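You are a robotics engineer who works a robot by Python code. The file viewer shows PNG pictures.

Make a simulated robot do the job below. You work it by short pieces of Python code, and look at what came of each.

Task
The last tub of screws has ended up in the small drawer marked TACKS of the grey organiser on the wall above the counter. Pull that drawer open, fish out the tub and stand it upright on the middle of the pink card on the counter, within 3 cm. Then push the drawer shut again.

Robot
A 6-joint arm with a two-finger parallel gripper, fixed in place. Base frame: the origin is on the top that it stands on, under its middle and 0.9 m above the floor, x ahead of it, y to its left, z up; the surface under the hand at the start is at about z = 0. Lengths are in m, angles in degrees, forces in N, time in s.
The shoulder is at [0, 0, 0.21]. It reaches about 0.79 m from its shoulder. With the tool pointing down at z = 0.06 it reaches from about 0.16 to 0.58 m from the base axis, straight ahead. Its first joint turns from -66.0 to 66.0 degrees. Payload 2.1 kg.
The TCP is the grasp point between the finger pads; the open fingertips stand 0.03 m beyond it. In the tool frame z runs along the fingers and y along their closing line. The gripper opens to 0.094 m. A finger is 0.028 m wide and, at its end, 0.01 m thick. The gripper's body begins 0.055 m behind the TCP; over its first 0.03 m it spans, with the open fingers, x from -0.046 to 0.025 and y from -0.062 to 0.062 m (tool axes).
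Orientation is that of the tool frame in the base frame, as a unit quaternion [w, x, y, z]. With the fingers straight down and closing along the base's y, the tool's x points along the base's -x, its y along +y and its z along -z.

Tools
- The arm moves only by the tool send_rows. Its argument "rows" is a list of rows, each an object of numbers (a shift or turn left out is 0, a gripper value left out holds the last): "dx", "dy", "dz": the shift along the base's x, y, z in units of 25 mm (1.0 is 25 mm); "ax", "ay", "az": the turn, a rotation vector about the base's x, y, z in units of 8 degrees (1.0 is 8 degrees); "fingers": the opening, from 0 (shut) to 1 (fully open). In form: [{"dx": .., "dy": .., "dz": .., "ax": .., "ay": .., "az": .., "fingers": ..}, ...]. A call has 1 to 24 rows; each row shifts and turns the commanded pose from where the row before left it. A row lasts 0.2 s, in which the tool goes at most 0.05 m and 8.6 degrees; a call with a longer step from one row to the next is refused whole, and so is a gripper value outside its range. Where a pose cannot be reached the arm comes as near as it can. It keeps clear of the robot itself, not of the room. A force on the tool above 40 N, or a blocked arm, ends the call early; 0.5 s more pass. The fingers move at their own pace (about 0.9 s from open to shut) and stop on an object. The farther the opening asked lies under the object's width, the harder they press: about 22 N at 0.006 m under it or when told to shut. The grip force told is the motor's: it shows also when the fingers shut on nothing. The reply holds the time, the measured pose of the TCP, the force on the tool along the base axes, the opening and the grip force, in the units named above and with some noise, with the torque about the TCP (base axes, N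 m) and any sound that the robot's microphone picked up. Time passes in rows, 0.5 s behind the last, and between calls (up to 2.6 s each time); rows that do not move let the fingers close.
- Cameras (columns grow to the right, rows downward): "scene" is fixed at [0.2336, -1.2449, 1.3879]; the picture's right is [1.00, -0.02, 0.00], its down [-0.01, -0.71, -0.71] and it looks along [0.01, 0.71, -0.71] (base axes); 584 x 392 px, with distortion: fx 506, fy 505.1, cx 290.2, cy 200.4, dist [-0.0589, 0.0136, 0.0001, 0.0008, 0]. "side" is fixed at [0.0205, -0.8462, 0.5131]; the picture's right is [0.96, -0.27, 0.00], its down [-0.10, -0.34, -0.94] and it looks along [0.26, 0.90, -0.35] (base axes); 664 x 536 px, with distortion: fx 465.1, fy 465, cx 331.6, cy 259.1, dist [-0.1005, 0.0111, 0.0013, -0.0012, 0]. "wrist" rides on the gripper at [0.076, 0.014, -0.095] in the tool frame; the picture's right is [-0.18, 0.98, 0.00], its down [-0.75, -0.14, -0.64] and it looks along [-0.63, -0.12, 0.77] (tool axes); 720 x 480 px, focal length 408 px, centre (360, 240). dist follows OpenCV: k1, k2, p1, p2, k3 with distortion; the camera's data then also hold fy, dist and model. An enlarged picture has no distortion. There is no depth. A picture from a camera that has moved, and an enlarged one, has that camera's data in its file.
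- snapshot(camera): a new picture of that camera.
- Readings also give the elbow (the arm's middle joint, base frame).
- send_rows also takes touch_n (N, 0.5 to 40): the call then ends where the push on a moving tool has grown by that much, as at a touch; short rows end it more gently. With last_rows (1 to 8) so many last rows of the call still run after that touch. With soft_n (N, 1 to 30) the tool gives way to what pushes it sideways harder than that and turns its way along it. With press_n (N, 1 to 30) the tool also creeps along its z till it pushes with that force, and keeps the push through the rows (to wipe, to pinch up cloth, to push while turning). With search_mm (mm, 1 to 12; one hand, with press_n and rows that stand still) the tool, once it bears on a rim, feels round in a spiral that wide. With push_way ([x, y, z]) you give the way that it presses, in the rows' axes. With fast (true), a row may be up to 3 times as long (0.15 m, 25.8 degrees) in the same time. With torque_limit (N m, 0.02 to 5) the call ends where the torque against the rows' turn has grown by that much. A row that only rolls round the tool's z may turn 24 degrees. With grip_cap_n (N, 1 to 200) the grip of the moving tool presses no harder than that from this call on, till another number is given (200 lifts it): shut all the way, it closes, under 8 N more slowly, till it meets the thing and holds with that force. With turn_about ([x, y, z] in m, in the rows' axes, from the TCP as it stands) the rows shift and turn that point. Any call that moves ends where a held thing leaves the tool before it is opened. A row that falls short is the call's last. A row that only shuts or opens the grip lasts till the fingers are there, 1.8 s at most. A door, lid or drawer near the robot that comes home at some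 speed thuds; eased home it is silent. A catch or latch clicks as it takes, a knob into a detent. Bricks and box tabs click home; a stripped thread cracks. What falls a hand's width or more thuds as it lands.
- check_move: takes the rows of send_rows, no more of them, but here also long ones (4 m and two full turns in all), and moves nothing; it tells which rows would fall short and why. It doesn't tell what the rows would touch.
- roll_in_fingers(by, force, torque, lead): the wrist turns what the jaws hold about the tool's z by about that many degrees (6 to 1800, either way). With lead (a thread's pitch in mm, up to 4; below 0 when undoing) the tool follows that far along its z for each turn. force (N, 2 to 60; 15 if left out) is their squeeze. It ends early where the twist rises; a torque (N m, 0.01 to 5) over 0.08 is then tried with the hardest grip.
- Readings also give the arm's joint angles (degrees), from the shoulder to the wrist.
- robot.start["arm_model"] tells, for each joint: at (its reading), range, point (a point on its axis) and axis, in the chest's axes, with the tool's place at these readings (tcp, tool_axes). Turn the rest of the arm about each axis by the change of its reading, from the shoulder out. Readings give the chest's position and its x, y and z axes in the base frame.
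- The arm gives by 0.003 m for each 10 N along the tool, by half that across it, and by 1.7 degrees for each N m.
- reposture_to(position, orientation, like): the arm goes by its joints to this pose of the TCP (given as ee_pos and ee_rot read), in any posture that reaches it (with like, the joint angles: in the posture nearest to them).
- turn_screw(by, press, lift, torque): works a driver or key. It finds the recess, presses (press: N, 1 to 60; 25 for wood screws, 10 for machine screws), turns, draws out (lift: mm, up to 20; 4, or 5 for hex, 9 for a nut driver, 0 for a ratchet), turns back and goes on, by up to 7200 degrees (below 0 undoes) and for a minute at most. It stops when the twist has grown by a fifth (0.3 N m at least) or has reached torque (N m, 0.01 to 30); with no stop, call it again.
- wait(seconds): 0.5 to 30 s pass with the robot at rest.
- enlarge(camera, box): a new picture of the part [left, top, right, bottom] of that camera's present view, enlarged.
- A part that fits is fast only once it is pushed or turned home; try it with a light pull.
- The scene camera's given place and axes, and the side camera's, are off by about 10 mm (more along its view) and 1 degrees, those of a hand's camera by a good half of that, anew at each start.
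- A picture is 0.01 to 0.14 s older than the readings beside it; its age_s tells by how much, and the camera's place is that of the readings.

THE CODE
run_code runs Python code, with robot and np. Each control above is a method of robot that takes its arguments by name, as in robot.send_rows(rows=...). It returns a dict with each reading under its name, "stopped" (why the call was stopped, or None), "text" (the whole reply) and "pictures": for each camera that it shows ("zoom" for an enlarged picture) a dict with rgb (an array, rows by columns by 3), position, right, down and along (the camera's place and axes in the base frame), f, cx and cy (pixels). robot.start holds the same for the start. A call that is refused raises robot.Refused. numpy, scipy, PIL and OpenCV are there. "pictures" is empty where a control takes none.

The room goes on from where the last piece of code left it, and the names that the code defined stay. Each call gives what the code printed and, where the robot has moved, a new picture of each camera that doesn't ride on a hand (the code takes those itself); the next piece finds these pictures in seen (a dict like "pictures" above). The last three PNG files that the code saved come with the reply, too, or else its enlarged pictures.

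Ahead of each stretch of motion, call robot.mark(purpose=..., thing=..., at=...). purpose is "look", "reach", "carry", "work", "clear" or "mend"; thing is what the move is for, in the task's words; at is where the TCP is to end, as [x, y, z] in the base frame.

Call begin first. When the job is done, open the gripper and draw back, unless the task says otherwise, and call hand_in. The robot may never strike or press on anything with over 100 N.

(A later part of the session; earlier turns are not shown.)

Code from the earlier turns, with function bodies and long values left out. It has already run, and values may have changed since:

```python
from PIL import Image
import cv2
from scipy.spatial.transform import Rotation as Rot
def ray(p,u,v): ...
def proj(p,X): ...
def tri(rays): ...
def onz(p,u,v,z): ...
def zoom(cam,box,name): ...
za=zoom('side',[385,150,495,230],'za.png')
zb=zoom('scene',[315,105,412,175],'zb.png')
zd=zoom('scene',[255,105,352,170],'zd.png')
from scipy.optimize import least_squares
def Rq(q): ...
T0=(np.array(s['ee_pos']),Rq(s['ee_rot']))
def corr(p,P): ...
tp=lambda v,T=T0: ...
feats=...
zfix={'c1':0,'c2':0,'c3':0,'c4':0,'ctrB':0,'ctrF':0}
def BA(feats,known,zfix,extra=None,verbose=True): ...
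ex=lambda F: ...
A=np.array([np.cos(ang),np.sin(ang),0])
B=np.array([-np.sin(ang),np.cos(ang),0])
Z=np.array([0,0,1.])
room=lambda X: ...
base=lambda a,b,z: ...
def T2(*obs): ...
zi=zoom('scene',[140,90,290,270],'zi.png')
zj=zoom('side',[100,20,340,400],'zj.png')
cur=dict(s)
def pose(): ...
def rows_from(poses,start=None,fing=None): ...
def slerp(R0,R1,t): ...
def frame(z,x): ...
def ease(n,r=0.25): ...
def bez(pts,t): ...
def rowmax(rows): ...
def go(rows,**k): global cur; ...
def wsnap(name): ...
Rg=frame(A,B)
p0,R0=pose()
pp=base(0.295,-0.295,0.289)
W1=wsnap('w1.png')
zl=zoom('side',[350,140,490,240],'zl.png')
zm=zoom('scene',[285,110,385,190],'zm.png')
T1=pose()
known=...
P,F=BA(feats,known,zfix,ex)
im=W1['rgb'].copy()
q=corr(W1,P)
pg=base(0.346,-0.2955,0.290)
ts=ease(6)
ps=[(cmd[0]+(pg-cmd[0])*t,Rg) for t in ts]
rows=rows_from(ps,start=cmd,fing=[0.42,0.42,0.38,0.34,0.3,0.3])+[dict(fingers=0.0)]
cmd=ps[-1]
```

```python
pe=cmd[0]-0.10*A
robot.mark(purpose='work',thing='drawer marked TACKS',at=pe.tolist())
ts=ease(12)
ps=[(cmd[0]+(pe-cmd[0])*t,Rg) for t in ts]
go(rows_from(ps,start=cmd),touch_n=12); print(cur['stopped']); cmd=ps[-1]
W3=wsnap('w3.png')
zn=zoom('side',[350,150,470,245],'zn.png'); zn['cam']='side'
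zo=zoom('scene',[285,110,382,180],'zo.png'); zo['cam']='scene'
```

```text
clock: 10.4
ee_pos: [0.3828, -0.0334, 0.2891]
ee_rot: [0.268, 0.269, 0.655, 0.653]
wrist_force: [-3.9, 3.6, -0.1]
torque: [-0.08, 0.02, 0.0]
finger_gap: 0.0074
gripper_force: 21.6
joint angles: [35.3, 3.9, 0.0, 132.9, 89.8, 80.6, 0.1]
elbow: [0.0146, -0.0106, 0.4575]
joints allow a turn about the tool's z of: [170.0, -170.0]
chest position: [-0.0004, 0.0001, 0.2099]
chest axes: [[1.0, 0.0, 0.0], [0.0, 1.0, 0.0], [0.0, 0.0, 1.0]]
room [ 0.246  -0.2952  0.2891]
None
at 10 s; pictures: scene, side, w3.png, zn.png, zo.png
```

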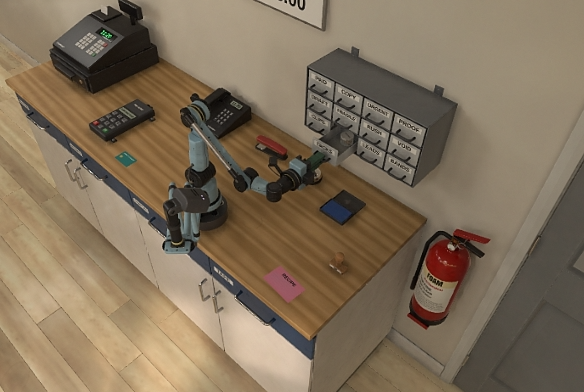

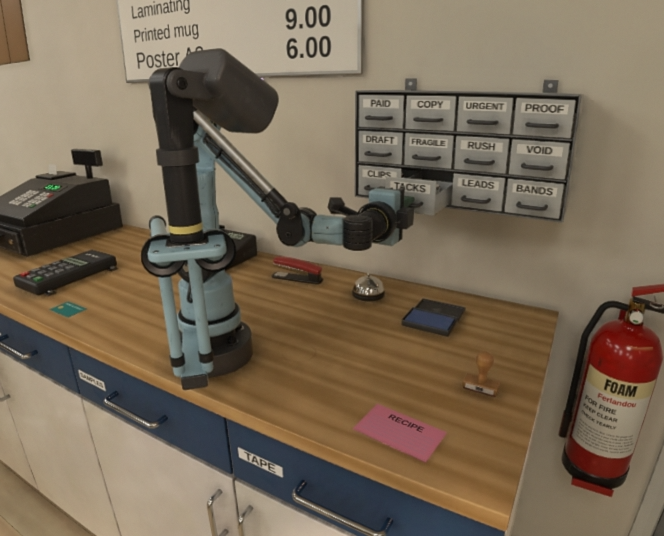

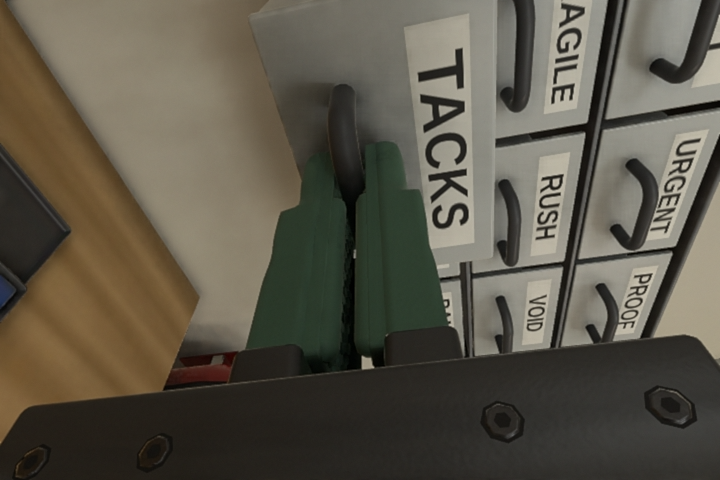

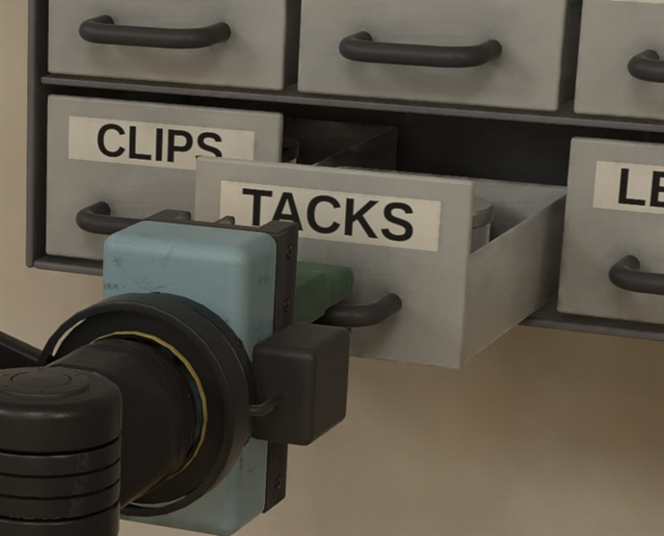

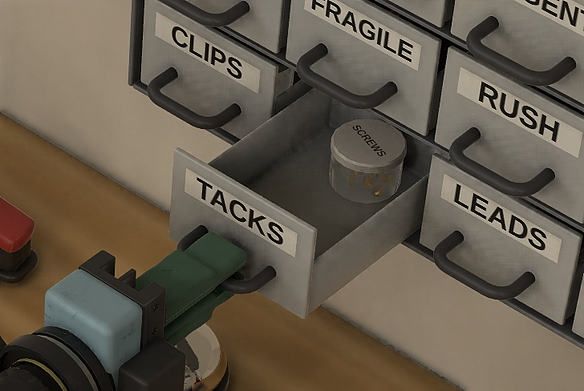

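```python
def onplane(q,uv,n,c):
    o,d=ray(corr(q,P),*uv); return room(o+d*(c-o@n)/(d@n))
print('front tr',T2((zn,(472,181)),(zo,(314,231))))
print('front tl',T2((zn,(196,156)),(zo,(175,150))))
print('front br',T2((zn,(459,368)),(zo,(305,319))))
for uv in[(470,255),(520,222),(565,190)]: print('side top',onplane(zn,uv,B,-0.347))
for uv in[(466,362),(556,297)]: print('side bot',onplane(zn,uv,B,-0.347))
for uv in[(316,261),(428,175)]: print('side top sc',onplane(zo,uv,B,-0.347))
zt=0.309
for uv in[(476,178),(560,186)]: print('back top',onplane(zn,uv,Z,zt))
for uv in[(208,165),(312,89)]: print('left top',onplane(zo,uv,Z,zt))
for z in(0.305,0.31,0.315):
    print(z,[onplane(zo,uv,Z,z) for uv in[(368,142),(331,142),(405,142)]])
zp=zoom('scene',[325,118,370,150],'zp.png'); zp['cam']='scene'
zq=zoom('side',[410,165,470,215],'zq.png'); zq['cam']='side'
```

```text
front tr (array([ 0.4474, -0.0433,  0.336 ]), array([ 0.2845, -0.348 ,  0.336 ]), array([0.0001, 0.0001]))
front tl (array([0.3732, 0.03  , 0.3359]), array([ 0.2843, -0.2436,  0.3359]), array([0.0005, 0.0005]))
front br (array([ 0.4479, -0.0429,  0.268 ]), array([ 0.2852, -0.3481,  0.268 ]), array([0.0002, 0.0002]))
side top [ 0.2917 -0.347   0.3081]
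side top [ 0.3533 -0.347   0.3086]
side top [ 0.4145 -0.347   0.31  ]
side bot [ 0.2965 -0.347   0.2675]
side bot [ 0.4148 -0.347   0.2665]
side top sc [ 0.2915 -0.347   0.3082]
side top sc [ 0.397  -0.347   0.3087]
back top [ 0.4277 -0.3067  0.309 ]
back top [ 0.4268 -0.3417  0.309 ]
left top [ 0.3131 -0.2469  0.309 ]
left top [ 0.4126 -0.2458  0.309 ]
0.305 [array([ 0.4003, -0.2996,  0.305 ]), array([ 0.3848, -0.2834,  0.305 ]), array([ 0.4159, -0.3157,  0.305 ])]
0.31 [array([ 0.3952, -0.303 ,  0.31  ]), array([ 0.3797, -0.287 ,  0.31  ]), array([ 0.4106, -0.3191,  0.31  ])]
0.315 [array([ 0.39  , -0.3065,  0.315 ]), array([ 0.3746, -0.2905,  0.315 ]), array([ 0.4053, -0.3225,  0.315 ])]
at 10 s; pictures: zp.png, zq.png
```

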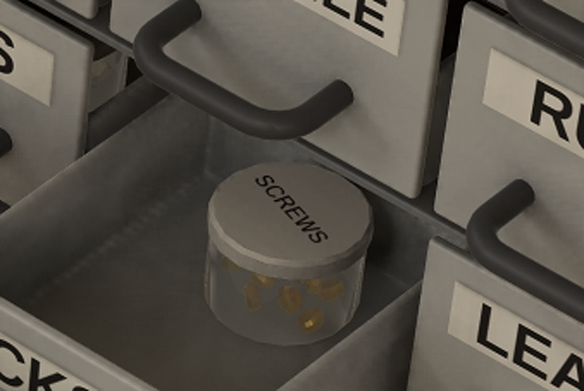

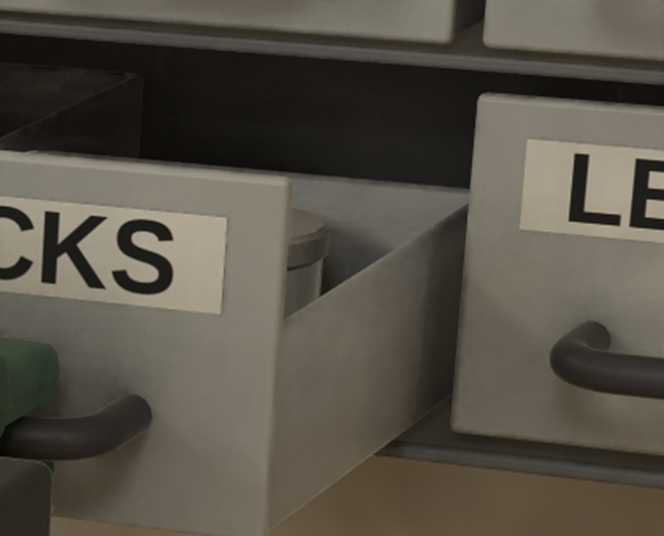

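```python
rim=[(209,210),(218,185),(245,168),(280,161),(320,167),(352,184),(370,212),(364,240),(340,258),(300,266),(260,262),(225,243)]
for z in(0.30,0.304,0.308,0.312):
    pts=np.array([onplane(zp,uv,Z,z)[:2] for uv in rim])
    o=least_squares(lambda x:np.linalg.norm(pts-x[:2],axis=1)-x[2],[0.4,-0.3,0.02]).x
    c=base(o[0],o[1],z); q=corr(zq,P)
    ring=np.array([proj(q,c+o[2]*np.array([np.cos(t),np.sin(t),0])) for t in np.linspace(0,6.283,200)])
    q=corr(zp,P)
    ring2=np.array([proj(q,base(o[0],o[1],0.270)+(o[2]-0.001)*np.array([np.cos(t),np.sin(t),0])) for t in np.linspace(0,6.283,200)])
    print(z,o,'side right edge',ring[ring[:,0].argmax()],'scene bottom',ring2[ring2[:,1].argmax()])
print('shelf front',onplane(zq,(376,455),B,-0.347), onplane(zq,(500,470),A,0.386),onplane(zq,(500,480),A,0.386))
print('back-left corner',onplane(zp,(207,150),B,-0.247),onplane(zp,(203,172),B,-0.247))
```

```text
0.3 [ 0.405  -0.2968  0.0228] side right edge [323.4324 232.463 ] scene bottom [286.9736 347.2934]
0.304 [ 0.4008 -0.2995  0.0227] side right edge [331.5163 218.2257] scene bottom [285.5155 358.5925]
0.308 [ 0.3967 -0.3023  0.0226] side right edge [339.6974 203.8172] scene bottom [284.0517 369.9359]
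0.312 [ 0.3925 -0.3051  0.0225] side right edge [347.9778 189.898 ] scene bottom [282.5821 381.324 ]
shelf front [ 0.3622 -0.347   0.2667] [ 0.386  -0.3661  0.2605] [ 0.386  -0.3663  0.2585]
back-left corner [ 0.4334 -0.247   0.2785] [ 0.4327 -0.247   0.2709]
at 10 s; pictures: none, as the robot has not moved
```

```python
pe=cmd[0]-0.036*A+0.0013*B
robot.mark(purpose='work',thing='drawer marked TACKS',at=pe.tolist())
ts=np.linspace(0,1,11)[1:]
ps=[(cmd[0]+(pe-cmd[0])*t,Rg) for t in ts]
go(rows_from(ps,start=cmd),touch_n=5); print(cur['stopped']); cmd=ps[-1]
print(room(np.array(cur['wrist_force'])))
zn=zoom('side',[350,150,470,245],'zn.png'); zn['cam']='side'
zo=zoom('scene',[285,110,382,180],'zo.png'); zo['cam']='scene'
```

```text
clock: 12.7
ee_pos: [0.3657, -0.0511, 0.2891]
ee_rot: [0.268, 0.269, 0.655, 0.653]
wrist_force: [0.1, 1.2, 1.0]
torque: [-0.05, 0.04, 0.04]
finger_gap: 0.0074
gripper_force: 22.4
joint angles: [39.8, 3.3, 0.0, 133.0, 89.9, 85.2, 0.1]
elbow: [0.0089, -0.0091, 0.4613]
joints allow a turn about the tool's z of: [170.0, -170.0]
chest position: [-0.0004, 0.0001, 0.2099]
chest axes: [[1.0, 0.0, 0.0], [0.0, 1.0, 0.0], [0.0, 0.0, 1.0]]
stopped in row 9: the force on the tool changed by as much as was asked; the commanded pose now lies on the row's line, as far along as the tool got
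room [ 0.2214 -0.2955  0.2891]
stopped in row 9: the force on the tool changed by as much as was asked; the commanded pose now lies on the row's line, as far along as the tool got
[0.9219 0.7746 1.    ]
at 13 s; pictures: scene, side, zn.png, zo.png
```

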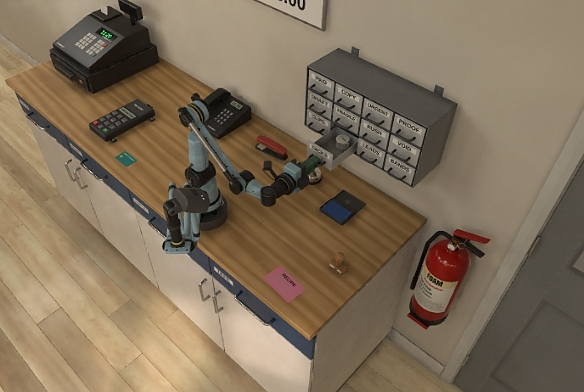

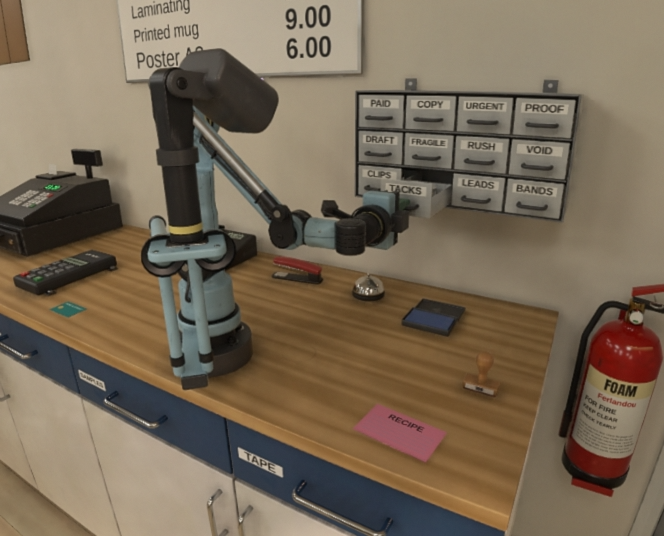

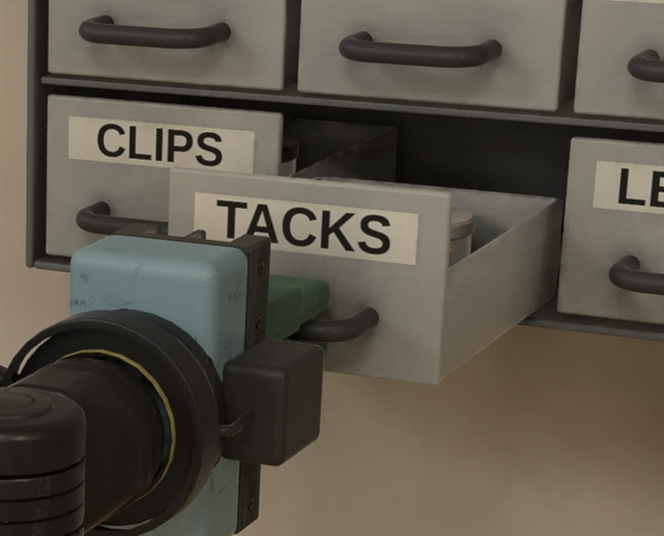

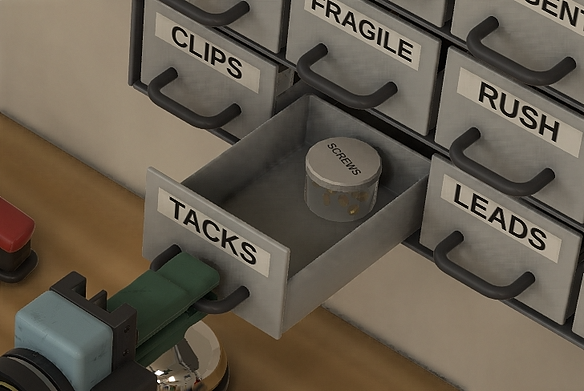

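```python
T3=pose()
g1=zoom('scene',[252,130,349,205],'g1.png'); g1['cam']='scene'
g2=zoom('side',[295,175,425,265],'g2.png'); g2['cam']='side'
zp=zoom('scene',[318,120,366,156],'zp.png'); zp['cam']='scene'
def tool(X,T): return T[1].T@(X-T[0])
print('front tr',T2((zn,(449,193)),(zo,(289,250))))
print('front tl',T2((zn,(169,168)),(zo,(147,168))))
print('back r',T2((zn,(558,199)),(zo,(432,171))))
# box on the -x side
for a,b in[((322,350),(0,0))]: pass
print('cam (start pose)',tool(T2((zj,(504,72)),(zi,(415,40)))[0],T0))
```

```text
front tr (array([ 0.4315, -0.058 ,  0.3353]), array([ 0.2629, -0.3471,  0.3353]), array([0.0005, 0.0005]))
front tl (array([0.3562, 0.0144, 0.3354]), array([ 0.2612, -0.2426,  0.3354]), array([0.0002, 0.0002]))
back r (array([0.5291, 0.0396, 0.3092]), array([ 0.4009, -0.3475,  0.3092]), array([0.0006, 0.0006]))
cam (start pose) [ 0.0852  0.0132 -0.1138]
at 13 s; pictures: g1.png, g2.png, zp.png
```

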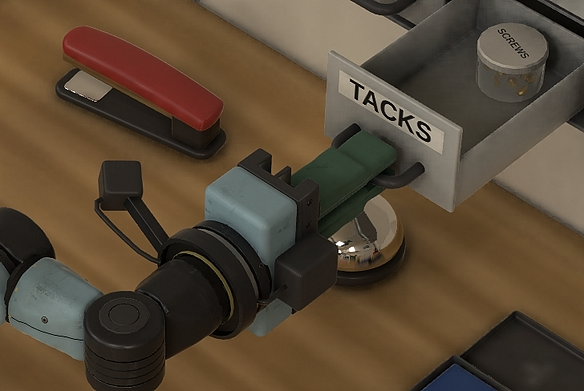

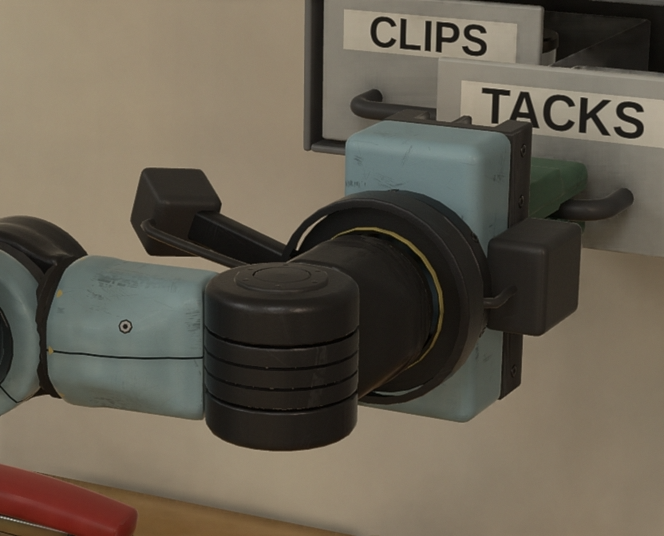

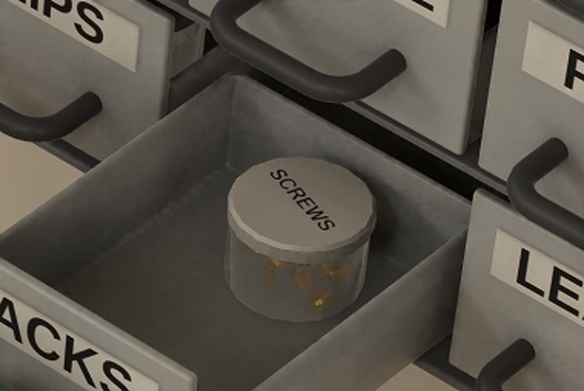

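```python
for n,a,b in[('box top back outer',(545,252),(302,283)),('box top front outer',(580,227),(337,247)),('box bot back outer',(542,335),(300,313)),('body top back -x',(478,152),(268,232)),('body top back +x',(347,140),(206,193)),('rail top front -x',(531,122),(319,184)),('cam',(178,208),(121,184))]:
    X,_,e=T2((g2,a),(g1,b)); print(n,tool(X,T3),e)
def box(lo,hi,R=np.eye(3),o=np.zeros(3)):
    lo,hi=np.array(lo,float),np.array(hi,float); return (o+R@((lo+hi)/2),R,(hi-lo)/2)
Rc=np.array([[-0.18,0.98,0],[-0.75,-0.14,-0.64],[-0.63,-0.12,0.77]]).T; Rc=Rot.from_matrix(Rc).as_matrix()
def gmodel(gap):
    g=gap/2; m={}
    for sgn in(1,-1):
        ys=lambda a,b: sorted([sgn*a,sgn*b])
        y=ys(g,g+0.010); m['tip%d'%sgn]=box([-0.014,y[0],0],[0.014,y[1],0.03])
        y=ys(g,g+0.015); m['fin%d'%sgn]=box([-0.0155,y[0],-0.044],[0.0155,y[1],0.003])
        y=ys(g,g+0.016); m['car%d'%sgn]=box([-0.016,y[0],-0.066],[0.016,y[1],-0.044])
    m['body']=box([-0.025,-0.048,-0.107],[0.025,0.048,-0.055])
    m['box']=box([-0.047,-0.017,-0.105],[-0.025,0.017,-0.063])
    m['flange']=box([-0.036,-0.036,-0.14],[0.036,0.036,-0.107])
    m['cam']=box([-0.015,-0.014,-0.029],[0.015,0.014,0.0],Rc,np.array([0.076,0.014,-0.099]))
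    d=np.array([0.075,0.012,-0.118])-np.array([0.035,0.006,-0.135]); 
    m['arm']=box([-0.012,-0.008,0],[0.012,0.008,np.linalg.norm(d)+0.01],frame(d,np.array([0,0,1.])),np.array([0.035,0.006,-0.137]))
    m['wrist']=box([-0.03,-0.03,-0.225],[0.03,0.03,-0.14])
    return m
import itertools
sg=np.array(list(itertools.product([-1,1],repeat=3)))
edges=[(i,j) for i in range(8) for j in range(i) if np.abs(sg[i]-sg[j]).sum()==2]
def draw(q,T,m,name):
    im=q['rgb'].copy(); qq=corr(q,P)
    for n,(c,R,h) in m.items():
        V=[proj(qq,T[0]+T[1]@(c+R@(h*s_))) for s_ in sg]
        for i,j in edges: cv2.line(im,tuple(int(round(v)) for v in V[i]),tuple(int(round(v)) for v in V[j]),(255,255,0),1)
    Image.fromarray(im).save(name)
draw(g1,T3,gmodel(0.008),'o1.png');draw(g2,T3,gmodel(0.008),'o2.png');draw(zd,T0,gmodel(0.094),'o3.png')
rim=[(228,205),(236,181),(262,163),(296,156),(332,161),(360,178),(376,205),(370,230),(346,247),(308,254),(272,250),(242,233)]
for z in(0.30,0.302):
    pts=np.array([onplane(zp,uv,Z,z)[:2] for uv in rim])
    print(z,least_squares(lambda x:np.linalg.norm(pts-x[:2],axis=1)-x[2],[0.4,-0.3,0.02]).x)
print('back-left top',onplane(zp,(236,73),Z,0.309))
```

```text
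box top back outer [-0.0477  0.0135 -0.0981] [0.0015 0.0015]
box top front outer [-0.0447  0.0139 -0.0617] [0.0001 0.0001]
box bot back outer [-0.046  -0.0154 -0.0952] [0.0005 0.0005]
body top back -x [-0.0263  0.0459 -0.1058] [0.0018 0.0018]
body top back +x [ 0.0213  0.0453 -0.106 ] [0.0009 0.0009]
rail top front -x [-0.0231  0.0466 -0.0555] [0. 0.]
cam [ 0.0835  0.0167 -0.1125] [0.0002 0.0002]
0.3 [ 0.3807 -0.2973  0.0234]
0.302 [ 0.3787 -0.2987  0.0234]
back-left top [ 0.408  -0.2479  0.309 ]
at 13 s; pictures: o1.png, o2.png, o3.png
```

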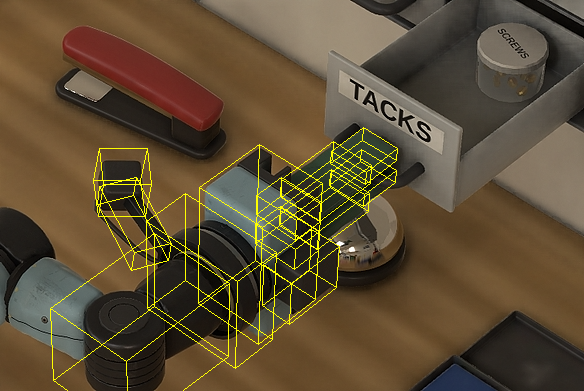

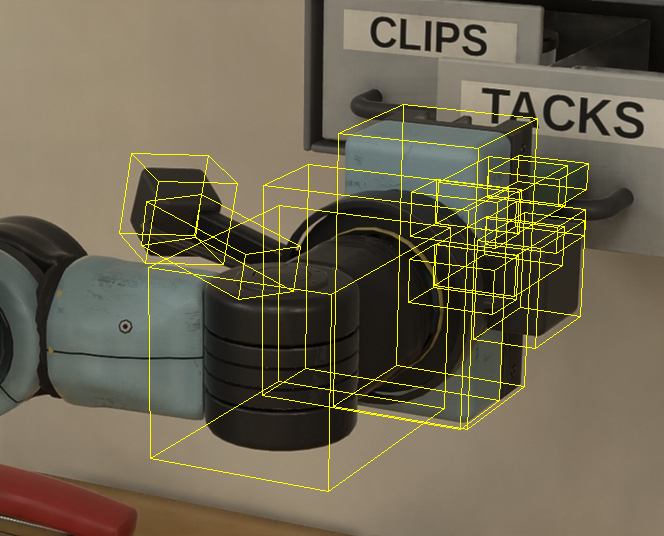

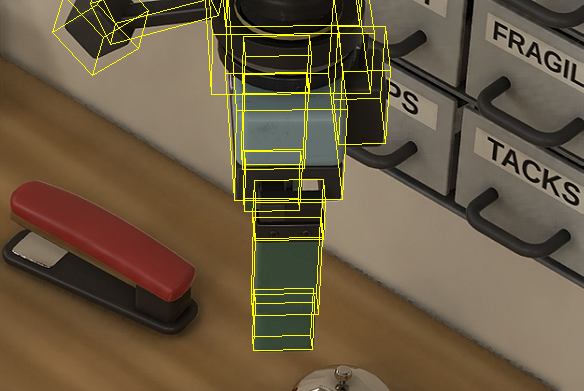

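```python
def boxpts(c,R,h,st=0.003):
    ax=[np.linspace(-v,v,max(2,int(2*v/st)+1)) for v in h]; out=[]
    for k in range(3):
        a=list(ax); a[k]=np.array([-h[k],h[k]]); out.append(np.stack(np.meshgrid(*a),-1).reshape(-1,3))
    return np.concatenate(out)@R.T+c
_gp={}
def gpts(gap):
    k=round(gap,3)
    if k not in _gp:
        m=gmodel(gap); L=[(n,boxpts(*b,st=0.003 if n[:3] in('tip','fin') else 0.005)) for n,b in m.items()]
        _gp[k]=(np.concatenate([p for n,p in L]),np.concatenate([[n]*len(p) for n,p in L]))
    return _gp[k]
def sdbox(X,lo,hi):
    lo,hi=np.array(lo),np.array(hi); q=np.abs(X-(lo+hi)/2)-(hi-lo)/2
    return np.linalg.norm(np.maximum(q,0),axis=1)+np.minimum(q.max(1),0)
def env(af=0.2615):
    E={'org':([0.385,-0.581,0.339],[0.55,-0.122,0.503],0),'orgL':([0.385,-0.24,0.26],[0.55,-0.122,0.34],0),'orgR':([0.385,-0.581,0.26],[0.55,-0.352,0.34],0),
       'front':([af,-0.349,0.267],[af+0.006,-0.243,0.336],0),'floor':([af,-0.347,0.266],[af+0.148,-0.245,0.270],0),
       'wl':([af,-0.248,0.267],[af+0.148,-0.245,0.309],0),'wr':([af,-0.347,0.267],[af+0.148,-0.344,0.309],0),'back':([af+0.145,-0.347,0.267],[af+0.148,-0.245,0.309],0),
       'h':([af-0.025,-0.322,0.289],[af,-0.270,0.289],0.0045)}
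    for i in range(4):
        for j in range(3):
            if (i,j)!=(1,0):
                b=-0.296-(i-1)*0.1125; z=0.289+0.078*j; E['h%d%d'%(i,j)]=([0.361,b-0.026,z],[0.386,b+0.026,z],0.0045)
    return E
M=np.array([A,B,Z])
def clear(p,R,gap,E=None,extra=None,skip=(),full=False):
    E=E or env(); G,N=gpts(gap)
    if extra is not None: G=np.concatenate([G,extra]); N=np.concatenate([N,['tub']*len(extra)])
    X=(G@R.T+p)@M.T; out=[]
    for n,(lo,hi,r) in E.items():
        if n in skip: continue
        d=sdbox(X,lo,hi)-r; i=d.argmin(); out.append((round(float(d[i]),4),n,str(N[i])))
    out.sort(); return out[:4] if full else out[0]
tubc=base(0.380,-0.298,0.0)
def grasp(th,ph,up,depth=0.010,off=0.0,zc=0.294):
    h=np.cos(np.radians(ph))*A+np.sin(np.radians(ph))*B
    z=np.sin(np.radians(th))*h-np.cos(np.radians(th))*Z
    R=frame(z,(h+Z)*(1 if up else -1))
    return tubc+zc*Z-R@np.array([off,0,0.03-depth]),R
for up in(0,1):
    for ph in(-40,-20,0,20,40):
        print(up,ph,[(th,)+clear(*grasp(th,ph,up),0.06) for th in((25,30,35,40,45) if not up else (45,50,55,60))])
```

```text
0 -40 [(25, -0.0189, 'org', 'body'), (30, -0.0137, 'org', 'body'), (35, -0.0086, 'org', 'fin1'), (40, -0.0061, 'org', 'fin1'), (45, -0.0027, 'org', 'fin1')]
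0 -20 [(25, -0.0079, 'org', 'box'), (30, -0.004, 'h11', 'body'), (35, -0.0044, 'h11', 'body'), (40, -0.0022, 'h11', 'body'), (45, -0.0013, 'wl', 'fin1')]
0 0 [(25, -0.0032, 'h11', 'body'), (30, -0.0022, 'h11', 'body'), (35, -0.0, 'h11', 'body'), (40, 0.001, 'wr', 'fin-1'), (45, 0.001, 'wr', 'fin-1')]
0 20 [(25, -0.0079, 'org', 'box'), (30, -0.004, 'h11', 'body'), (35, -0.0028, 'h11', 'body'), (40, -0.0015, 'back', 'tip-1'), (45, -0.0015, 'wr', 'fin-1')]
0 40 [(25, -0.0189, 'org', 'body'), (30, -0.0137, 'org', 'body'), (35, -0.0086, 'org', 'fin-1'), (40, -0.0061, 'org', 'fin-1'), (45, -0.0027, 'org', 'fin-1')]
1 -40 [(45, -0.0037, 'h12', 'cam'), (50, -0.0014, 'back', 'tip-1'), (55, -0.0015, 'wl', 'fin-1'), (60, -0.0022, 'front', 'body')]
1 -20 [(45, -0.0037, 'h12', 'cam'), (50, -0.0022, 'front', 'box'), (55, -0.0029, 'front', 'box'), (60, -0.0029, 'front', 'body')]
1 0 [(45, -0.0044, 'h12', 'cam'), (50, -0.0014, 'front', 'box'), (55, -0.002, 'front', 'box'), (60, -0.0029, 'front', 'box')]
1 20 [(45, -0.0044, 'h12', 'cam'), (50, -0.0022, 'front', 'box'), (55, -0.0029, 'front', 'box'), (60, -0.0029, 'front', 'body')]
1 40 [(45, -0.0044, 'h12', 'cam'), (50, -0.003, 'h12', 'cam'), (55, -0.0015, 'wr', 'fin1'), (60, -0.0022, 'front', 'body')]
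at 13 s; pictures: none, as the robot has not moved
```

```python
for th in(36,38,40,42,44,46,48,50):
    for depth,off in((0.008,0),(0.008,-0.004),(0.012,-0.004)):
        print(th,depth,off,clear(*grasp(th,0,0,depth,off),0.056,skip=('wl','wr'),full=True))
w=zoom('wrist',[230,110,480,380],'wf.png'); w['cam']='wrist'
zq=zoom('side',[415,175,460,212],'zq.png'); zq['cam']='side'
```

```text
36 0.008 0 [(0.0027, 'h11', 'body'), (0.0093, 'floor', 'tip1'), (0.0105, 'back', 'tip1'), (0.0116, 'orgR', 'fin-1')]
36 0.008 -0.004 [(0.0049, 'h11', 'body'), (0.0069, 'floor', 'tip1'), (0.013, 'orgR', 'fin-1'), (0.0137, 'back', 'tip-1')]
36 0.012 -0.004 [(0.0026, 'h11', 'body'), (0.0037, 'floor', 'tip1'), (0.0114, 'back', 'tip1'), (0.0119, 'orgR', 'fin-1')]
38 0.008 0 [(0.0047, 'h11', 'body'), (0.0091, 'floor', 'tip1'), (0.0105, 'back', 'tip-1'), (0.0119, 'orgR', 'fin-1')]
38 0.008 -0.004 [(0.0066, 'floor', 'tip1'), (0.0074, 'h11', 'body'), (0.0134, 'orgR', 'fin-1'), (0.0137, 'back', 'tip-1')]
38 0.012 -0.004 [(0.0035, 'floor', 'tip1'), (0.0052, 'h11', 'body'), (0.0112, 'back', 'tip1'), (0.0122, 'orgR', 'fin-1')]
40 0.008 0 [(0.007, 'h11', 'body'), (0.0089, 'floor', 'tip1'), (0.0106, 'back', 'tip1'), (0.0122, 'orgR', 'fin-1')]
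40 0.008 -0.004 [(0.0063, 'floor', 'tip1'), (0.0099, 'h11', 'body'), (0.0137, 'back', 'tip1'), (0.0138, 'orgR', 'fin-1')]
40 0.012 -0.004 [(0.0032, 'floor', 'tip1'), (0.0079, 'h11', 'body'), (0.0111, 'back', 'tip1'), (0.0125, 'orgR', 'fin-1')]
42 0.008 0 [(0.0087, 'floor', 'tip1'), (0.0095, 'h11', 'body'), (0.0107, 'back', 'tip1'), (0.0126, 'orgR', 'fin-1')]
42 0.008 -0.004 [(0.006, 'floor', 'tip1'), (0.0125, 'h11', 'body'), (0.0137, 'back', 'tip-1'), (0.0143, 'orgR', 'fin-1')]
42 0.012 -0.004 [(0.003, 'floor', 'tip1'), (0.0098, 'h11', 'box'), (0.011, 'back', 'tip-1'), (0.0128, 'orgR', 'fin-1')]
44 0.008 0 [(0.0085, 'floor', 'tip1'), (0.0109, 'back', 'tip1'), (0.012, 'h11', 'body'), (0.0131, 'orgR', 'fin-1')]
44 0.008 -0.004 [(0.0057, 'floor', 'tip1'), (0.0137, 'back', 'tip-1'), (0.0148, 'h11', 'box'), (0.0148, 'orgR', 'fin-1')]
44 0.012 -0.004 [(0.0029, 'floor', 'tip1'), (0.0108, 'h11', 'box'), (0.011, 'back', 'tip1'), (0.0131, 'orgR', 'fin-1')]
46 0.008 0 [(0.0084, 'floor', 'tip1'), (0.011, 'back', 'tip1'), (0.0135, 'orgR', 'fin-1'), (0.0141, 'h', 'cam')]
46 0.008 -0.004 [(0.0055, 'floor', 'tip1'), (0.0113, 'h', 'cam'), (0.0138, 'back', 'tip1'), (0.0153, 'orgR', 'fin-1')]
46 0.012 -0.004 [(0.0027, 'floor', 'tip1'), (0.0084, 'h', 'cam'), (0.0109, 'back', 'tip1'), (0.0122, 'h11', 'box')]
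48 0.008 0 [(0.0082, 'floor', 'tip1'), (0.0091, 'h', 'cam'), (0.0112, 'back', 'tip1'), (0.0141, 'orgR', 'fin-1')]
48 0.008 -0.004 [(0.0053, 'floor', 'tip1'), (0.0064, 'h', 'cam'), (0.0139, 'back', 'tip1'), (0.0152, 'front', 'body')]
48 0.012 -0.004 [(0.0026, 'floor', 'tip1'), (0.0035, 'h', 'cam'), (0.0109, 'back', 'tip1'), (0.012, 'front', 'flange')]
50 0.008 0 [(0.0041, 'h', 'cam'), (0.0081, 'floor', 'tip1'), (0.0114, 'back', 'tip-1'), (0.0138, 'front', 'flange')]
50 0.008 -0.004 [(0.0015, 'h', 'cam'), (0.0051, 'floor', 'tip1'), (0.0111, 'front', 'body'), (0.0139, 'back', 'tip-1')]
50 0.012 -0.004 [(-0.0015, 'h', 'cam'), (0.0025, 'floor', 'tip1'), (0.0083, 'front', 'flange'), (0.0109, 'back', 'tip1')]
at 13 s; pictures: wf.png, zq.png
```

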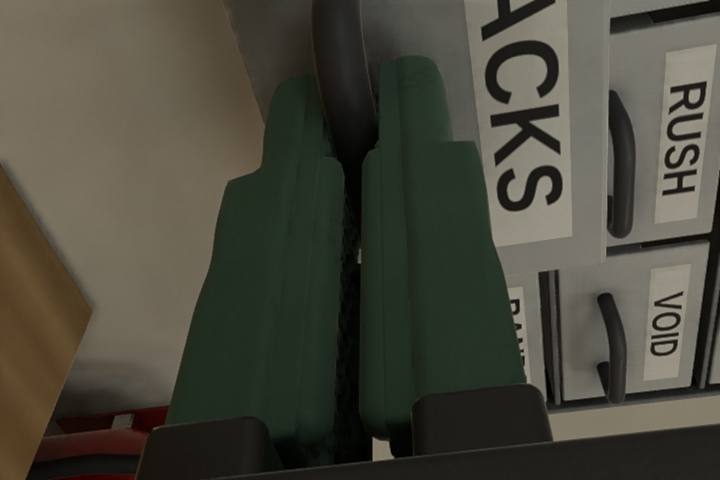

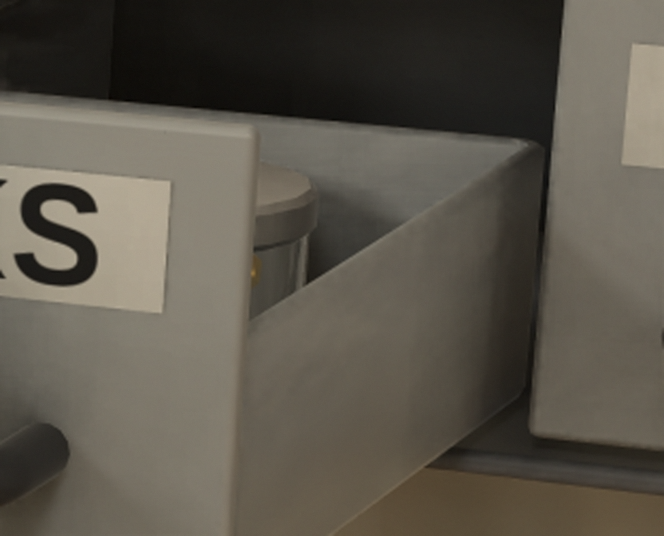

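```python
p3=base(0.2214,-0.2946,0.290); cmd=(p3,Rg)
pG,RG=grasp(44,0,0,0.009,-0.001,0.295)
ppre=pG-0.085*RG[:,2]; print(room(pG),room(ppre))
def sm(t): t=np.clip(t,0,1); return t
n=20; ts=ease(n,0.2)
ctrl=[p3,base(0.155,-0.295,0.287),base(0.17,-0.296,0.37),base(0.24,-0.298,0.425),ppre]
rt=np.concatenate([[0,0,0],ease(n-3,0.25)])
ps=[(bez(ctrl,t),slerp(Rg,RG,r)) for t,r in zip(ts,rt)]
fg=[0.32+(0.6-0.32)*r for r in rt]
for (p_,R_),f in zip(ps,fg): print(room(p_),clear(p_,R_,f*0.094))
rows=rows_from(ps,start=cmd,fing=fg); print(rowmax(rows),robot.check_move(rows=rows)['text'])
print(robot.check_move(rows=rows_from(ps+[(pG,RG)],start=cmd))['text'])
```

```text
[ 0.3647 -0.298   0.3094] [ 0.3056 -0.298   0.3706]
[ 0.2173 -0.2946  0.2899] (0.0096, 'h', 'tip-1')
[ 0.2101 -0.2947  0.2905] (0.009, 'h', 'tip-1')
[ 0.201  -0.2948  0.2929] (0.0079, 'h', 'tip-1')
[ 0.1922 -0.2949  0.2983] (0.011, 'h', 'tip-1')
[ 0.1862 -0.2951  0.3059] (0.0159, 'h', 'tip-1')
[ 0.1831 -0.2953  0.315 ] (0.0196, 'h', 'tip-1')
[ 0.1827 -0.2955  0.3253] (0.0224, 'h', 'tip-1')
[ 0.1847 -0.2958  0.3362] (0.0259, 'h', 'tip-1')
[ 0.189  -0.296   0.3473] (0.0283, 'h', 'tip-1')
[ 0.1954 -0.2963  0.358 ] (0.0314, 'h', 'tip-1')
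[ 0.2038 -0.2966  0.3679] (0.031, 'front', 'tip-1')
[ 0.2138 -0.2968  0.3766] (0.0258, 'front', 'tip-1')
[ 0.2253 -0.2971  0.3835] (0.021, 'front', 'tip-1')
[ 0.2381 -0.2974  0.3883] (0.0149, 'front', 'tip-1')
[ 0.2519 -0.2976  0.3904] (0.014, 'front', 'tip-1')
[ 0.2664 -0.2978  0.3896] (0.0181, 'front', 'tip-1')
[ 0.2815 -0.2979  0.3853] (0.0263, 'front', 'tip-1')
[ 0.2934 -0.298   0.3793] (0.031, 'front', 'fin-1')
[ 0.3014 -0.298   0.3739] (0.0239, 'h11', 'tip1')
[ 0.3056 -0.298   0.3706] (0.0213, 'h11', 'tip1')
(np.float64(0.015675709262314156), np.float64(7.073671073185566)) every row is in reach
every row is in reach
at 13 s; pictures: scene, side
```

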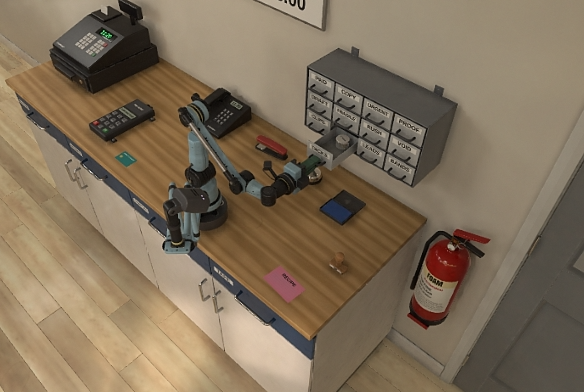

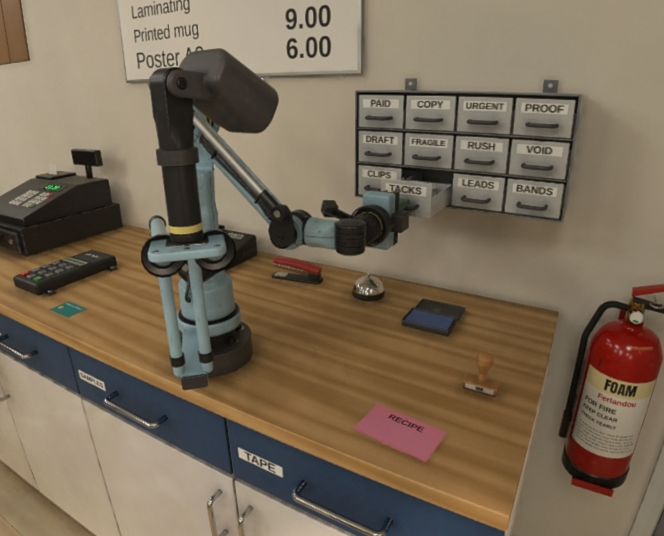

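```python
pb=p3-0.030*A
robot.mark(purpose='clear',thing='handle of the drawer marked TACKS',at=pb.tolist())
ps=[(p3+(pb-p3)*t,Rg) for t in (0.25,0.65,1.0)]
go([dict(fingers=0.32)]+rows_from(ps,start=cmd)); cmd=ps[-1]
assert cur['stopped'] is None
n=16; ts=ease(n,0.2)
ctrl=[pb,base(0.175,-0.295,0.35),base(0.225,-0.298,0.44),ppre]
rt=ease(n,0.25)
ps=[(bez(ctrl,t),slerp(Rg,RG,r)) for t,r in zip(ts,rt)]
fg=[0.32+(0.6-0.32)*min(1,1.3*r) for r in rt]
cl=min(clear(p_,R_,f*0.094) for (p_,R_),f in zip(ps,fg)); print(cl)
rows=rows_from(ps,start=cmd,fing=fg); print(rowmax(rows))
assert cl[0]>0.009
robot.mark(purpose='reach',thing='tub of screws',at=pG.tolist())
go(rows); cmd=ps[-1]; T4=pose()
W4=wsnap('w4.png')
zr=zoom('scene',[285,100,382,175],'zr.png'); zr['cam']='scene'
zs=zoom('side',[340,110,480,230],'zs.png'); zs['cam']='side'
```

```text
clock: 14.3
ee_pos: [0.3448, -0.0724, 0.2902]
ee_rot: [0.268, 0.269, 0.655, 0.653]
wrist_force: [-0.2, 0.2, -0.1]
torque: [-0.01, 0.04, 0.02]
finger_gap: 0.0304
gripper_force: 0.0
joint angles: [45.7, 3.1, 0.0, 132.8, 89.9, 91.0, 0.0]
elbow: [0.0078, -0.0107, 0.4636]
joints allow a turn about the tool's z of: [170.0, -170.0]
chest position: [-0.0004, 0.0001, 0.2099]
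chest axes: [[1.0, 0.0, 0.0], [0.0, 1.0, 0.0], [0.0, 0.0, 1.0]]
room [ 0.1916 -0.2957  0.2902]
(0.0132, 'h', 'tip-1')
(np.float64(0.017063532391898034), np.float64(7.511919090915914))
clock: 17.9
ee_pos: [0.4277, 0.0059, 0.3708]
ee_rot: [0.348, -0.356, 0.855, 0.146]
wrist_force: [-0.7, 0.3, 0.3]
torque: [0.02, 0.0, -0.04]
finger_gap: 0.0552
gripper_force: 0.0
joint angles: [15.4, -0.2, 0.0, 78.3, 40.6, 70.0, -68.0]
elbow: [-0.0015, -0.001, 0.46]
joints allow a turn about the tool's z of: [240.0, -100.0]
chest position: [-0.0004, 0.0001, 0.2099]
chest axes: [[1.0, 0.0, 0.0], [0.0, 1.0, 0.0], [0.0, 0.0, 1.0]]
room [ 0.3056 -0.2993  0.3708]
at 18 s; pictures: scene, side, w4.png, zr.png, zs.png
```

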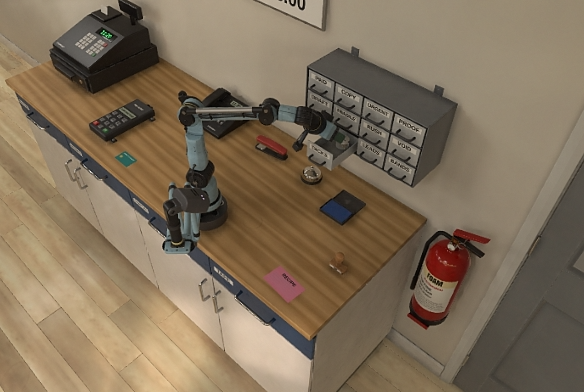

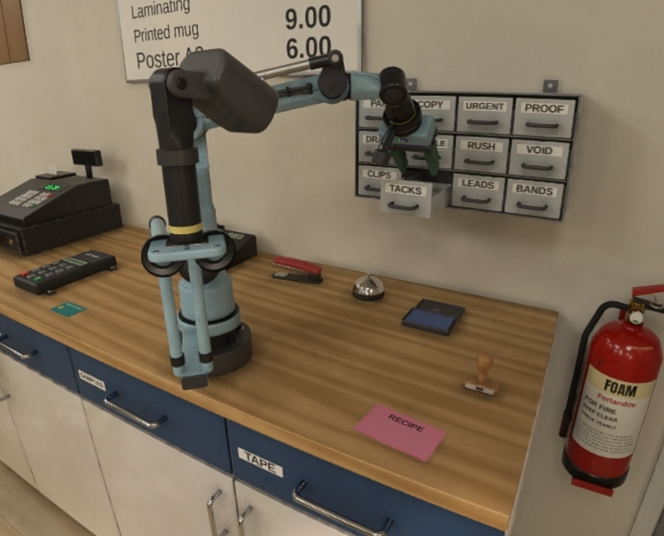

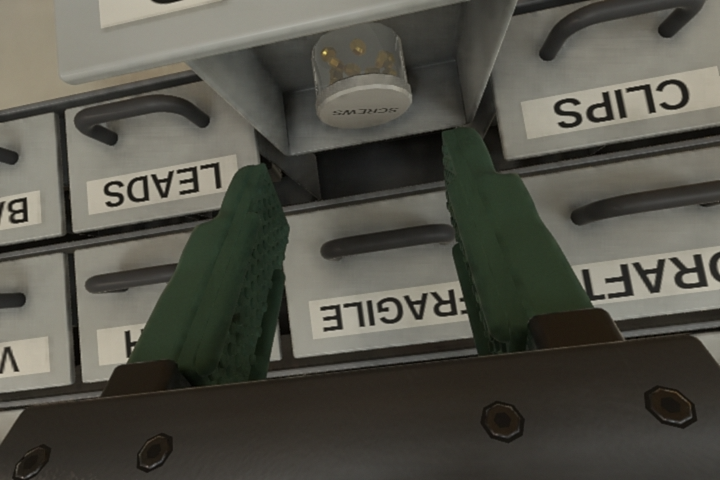

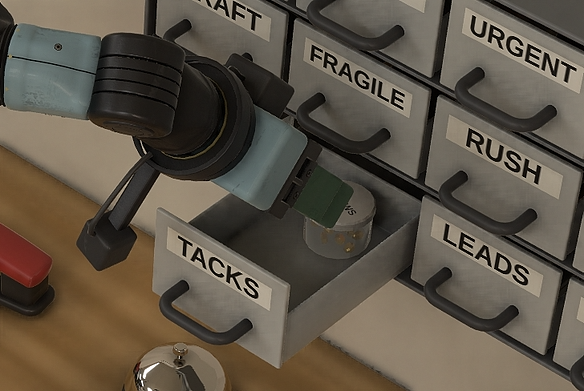

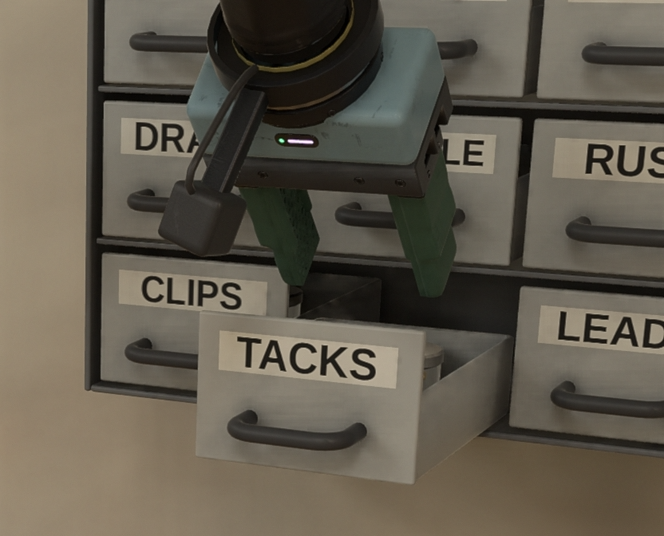

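```python
wz=zoom('wrist',[240,0,510,180],'wz0.png'); wz['cam']='wrist'
def drawenv(q,im,tub=(0.380,-0.298),af=0.2615):
    qq=corr(q,P)
    for z,r in((0.301,0.023),(0.270,0.022)):
        pts=[proj(qq,base(tub[0]+r*np.cos(t),tub[1]+r*np.sin(t),z)) for t in np.linspace(0,6.283,40)]
        cv2.polylines(im,[np.round(pts).astype(np.int32)],True,(255,0,0),1)
    pts=[proj(qq,base(*v)) for v in[(af+0.006,-0.248,0.309),(af+0.145,-0.248,0.309),(af+0.145,-0.344,0.309),(af+0.006,-0.344,0.309)]]
    cv2.polylines(im,[np.round(pts).astype(np.int32)],False,(0,255,255),1)
    pts=[proj(qq,base(*v)) for v in[(af+0.08,-0.248,0.27),(af+0.145,-0.248,0.27),(af+0.145,-0.344,0.27),(af+0.08,-0.344,0.27)]]
    cv2.polylines(im,[np.round(pts).astype(np.int32)],False,(0,255,255),1)
    pts=[proj(qq,base(*v)) for v in[(af,-0.243,0.267),(af,-0.243,0.336),(af,-0.349,0.336),(af,-0.349,0.267)]]
    cv2.polylines(im,[np.round(pts).astype(np.int32)],False,(0,255,255),1)
    pts=[proj(qq,base(*v)) for v in[(0.386,-0.27,0.367),(0.361,-0.27,0.367),(0.361,-0.322,0.367),(0.386,-0.322,0.367)]]
    cv2.polylines(im,[np.round(pts).astype(np.int32)],False,(255,0,255),1)
    return im
Image.fromarray(drawenv(wz,wz['rgb'].copy())).save('o1.png')
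Image.fromarray(drawenv(W4,W4['rgb'].copy())).save('o2.png')
m=gmodel(0.0555); draw(zs,T4,{k:v for k,v in m.items() if k[:3] in('tip','fin','bod','cam')},'o3.png')
```

```text
at 18 s; pictures: o1.png, o2.png, o3.png
```

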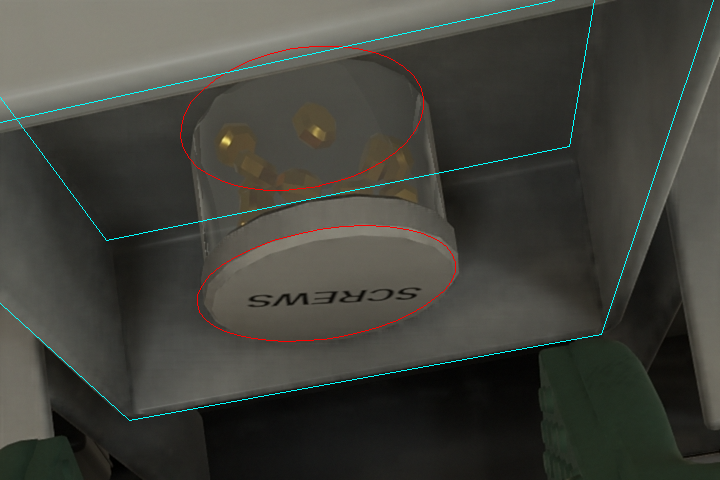

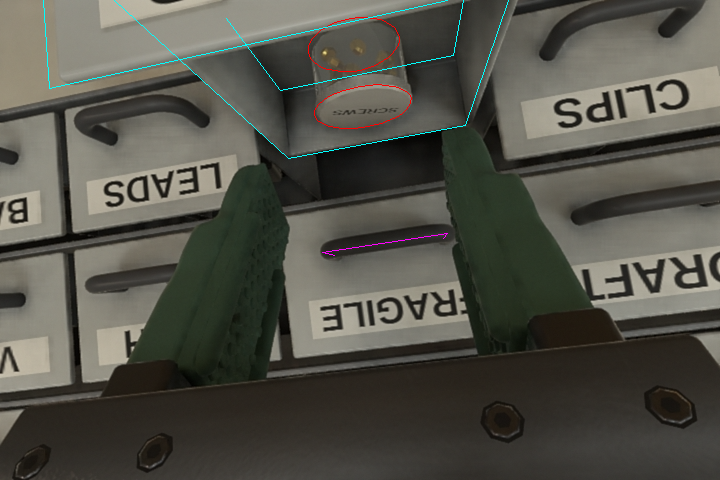

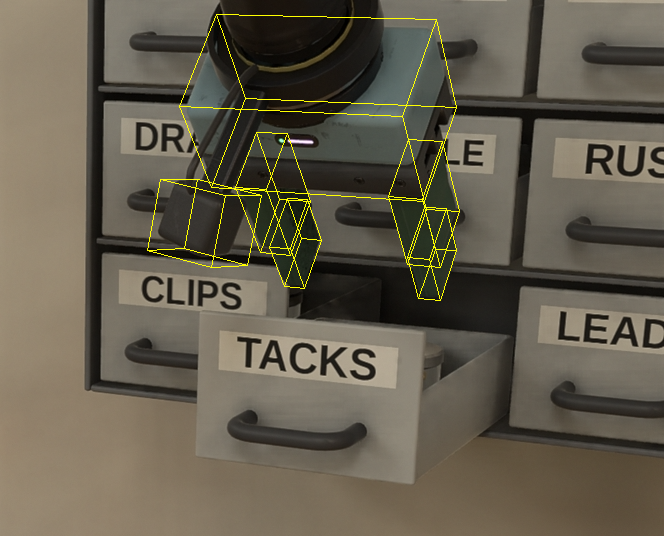

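```python
pG2=pG+0.0017*B
robot.mark(purpose='reach',thing='tub of screws',at=pG2.tolist())
ts=np.linspace(0,1,11)[1:]
ps=[(cmd[0]+(pG-cmd[0])*t+0.0017*B*min(1,2*t),RG) for t in ts]
go(rows_from(ps,start=cmd),touch_n=4)
if cur['stopped'] is None:
    cmd=ps[-1]
    W5=wsnap('w5.png')
    go([dict(fingers=0.0)],grip_cap_n=16)
T5=pose()
zr=zoom('scene',[295,110,375,172],'zr.png'); zr['cam']='scene'
zs=zoom('side',[360,140,470,230],'zs.png'); zs['cam']='side'
```

```text
clock: 21.8
ee_pos: [0.4686, 0.0499, 0.3091]
ee_rot: [0.348, -0.356, 0.855, 0.143]
wrist_force: [-0.3, -0.6, 0.2]
torque: [0.03, -0.01, 0.02]
finger_gap: 0.0552
gripper_force: 0.1
joint angles: [7.2, 5.9, 0.0, 91.8, 37.5, 64.8, -61.1]
elbow: [0.0253, -0.0001, 0.4583]
joints allow a turn about the tool's z of: [230.0, -110.0]
chest position: [-0.0004, 0.0001, 0.2099]
chest axes: [[1.0, 0.0, 0.0], [0.0, 1.0, 0.0], [0.0, 0.0, 1.0]]
room [ 0.3656 -0.2973  0.3091]
clock: 22.7
ee_pos: [0.4677, 0.0482, 0.3098]
ee_rot: [0.348, -0.356, 0.855, 0.143]
wrist_force: [0.1, 1.5, -0.2]
mean force: [-0.08, -0.04, -0.16]
torque: [0.01, -0.01, 0.0]
finger_gap: 0.0441
gripper_force: 14.5
joint angles: [7.3, 5.9, 0.0, 91.8, 37.5, 64.8, -61.3]
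elbow: [0.025, -0.0016, 0.4601]
joints allow a turn about the tool's z of: [230.0, -110.0]
chest position: [-0.0004, 0.0001, 0.2099]
chest axes: [[1.0, 0.0, 0.0], [0.0, 1.0, 0.0], [0.0, 0.0, 1.0]]
room [ 0.3638 -0.2979  0.3098]
at 23 s; pictures: scene, side, w5.png, zr.png, zs.png
```

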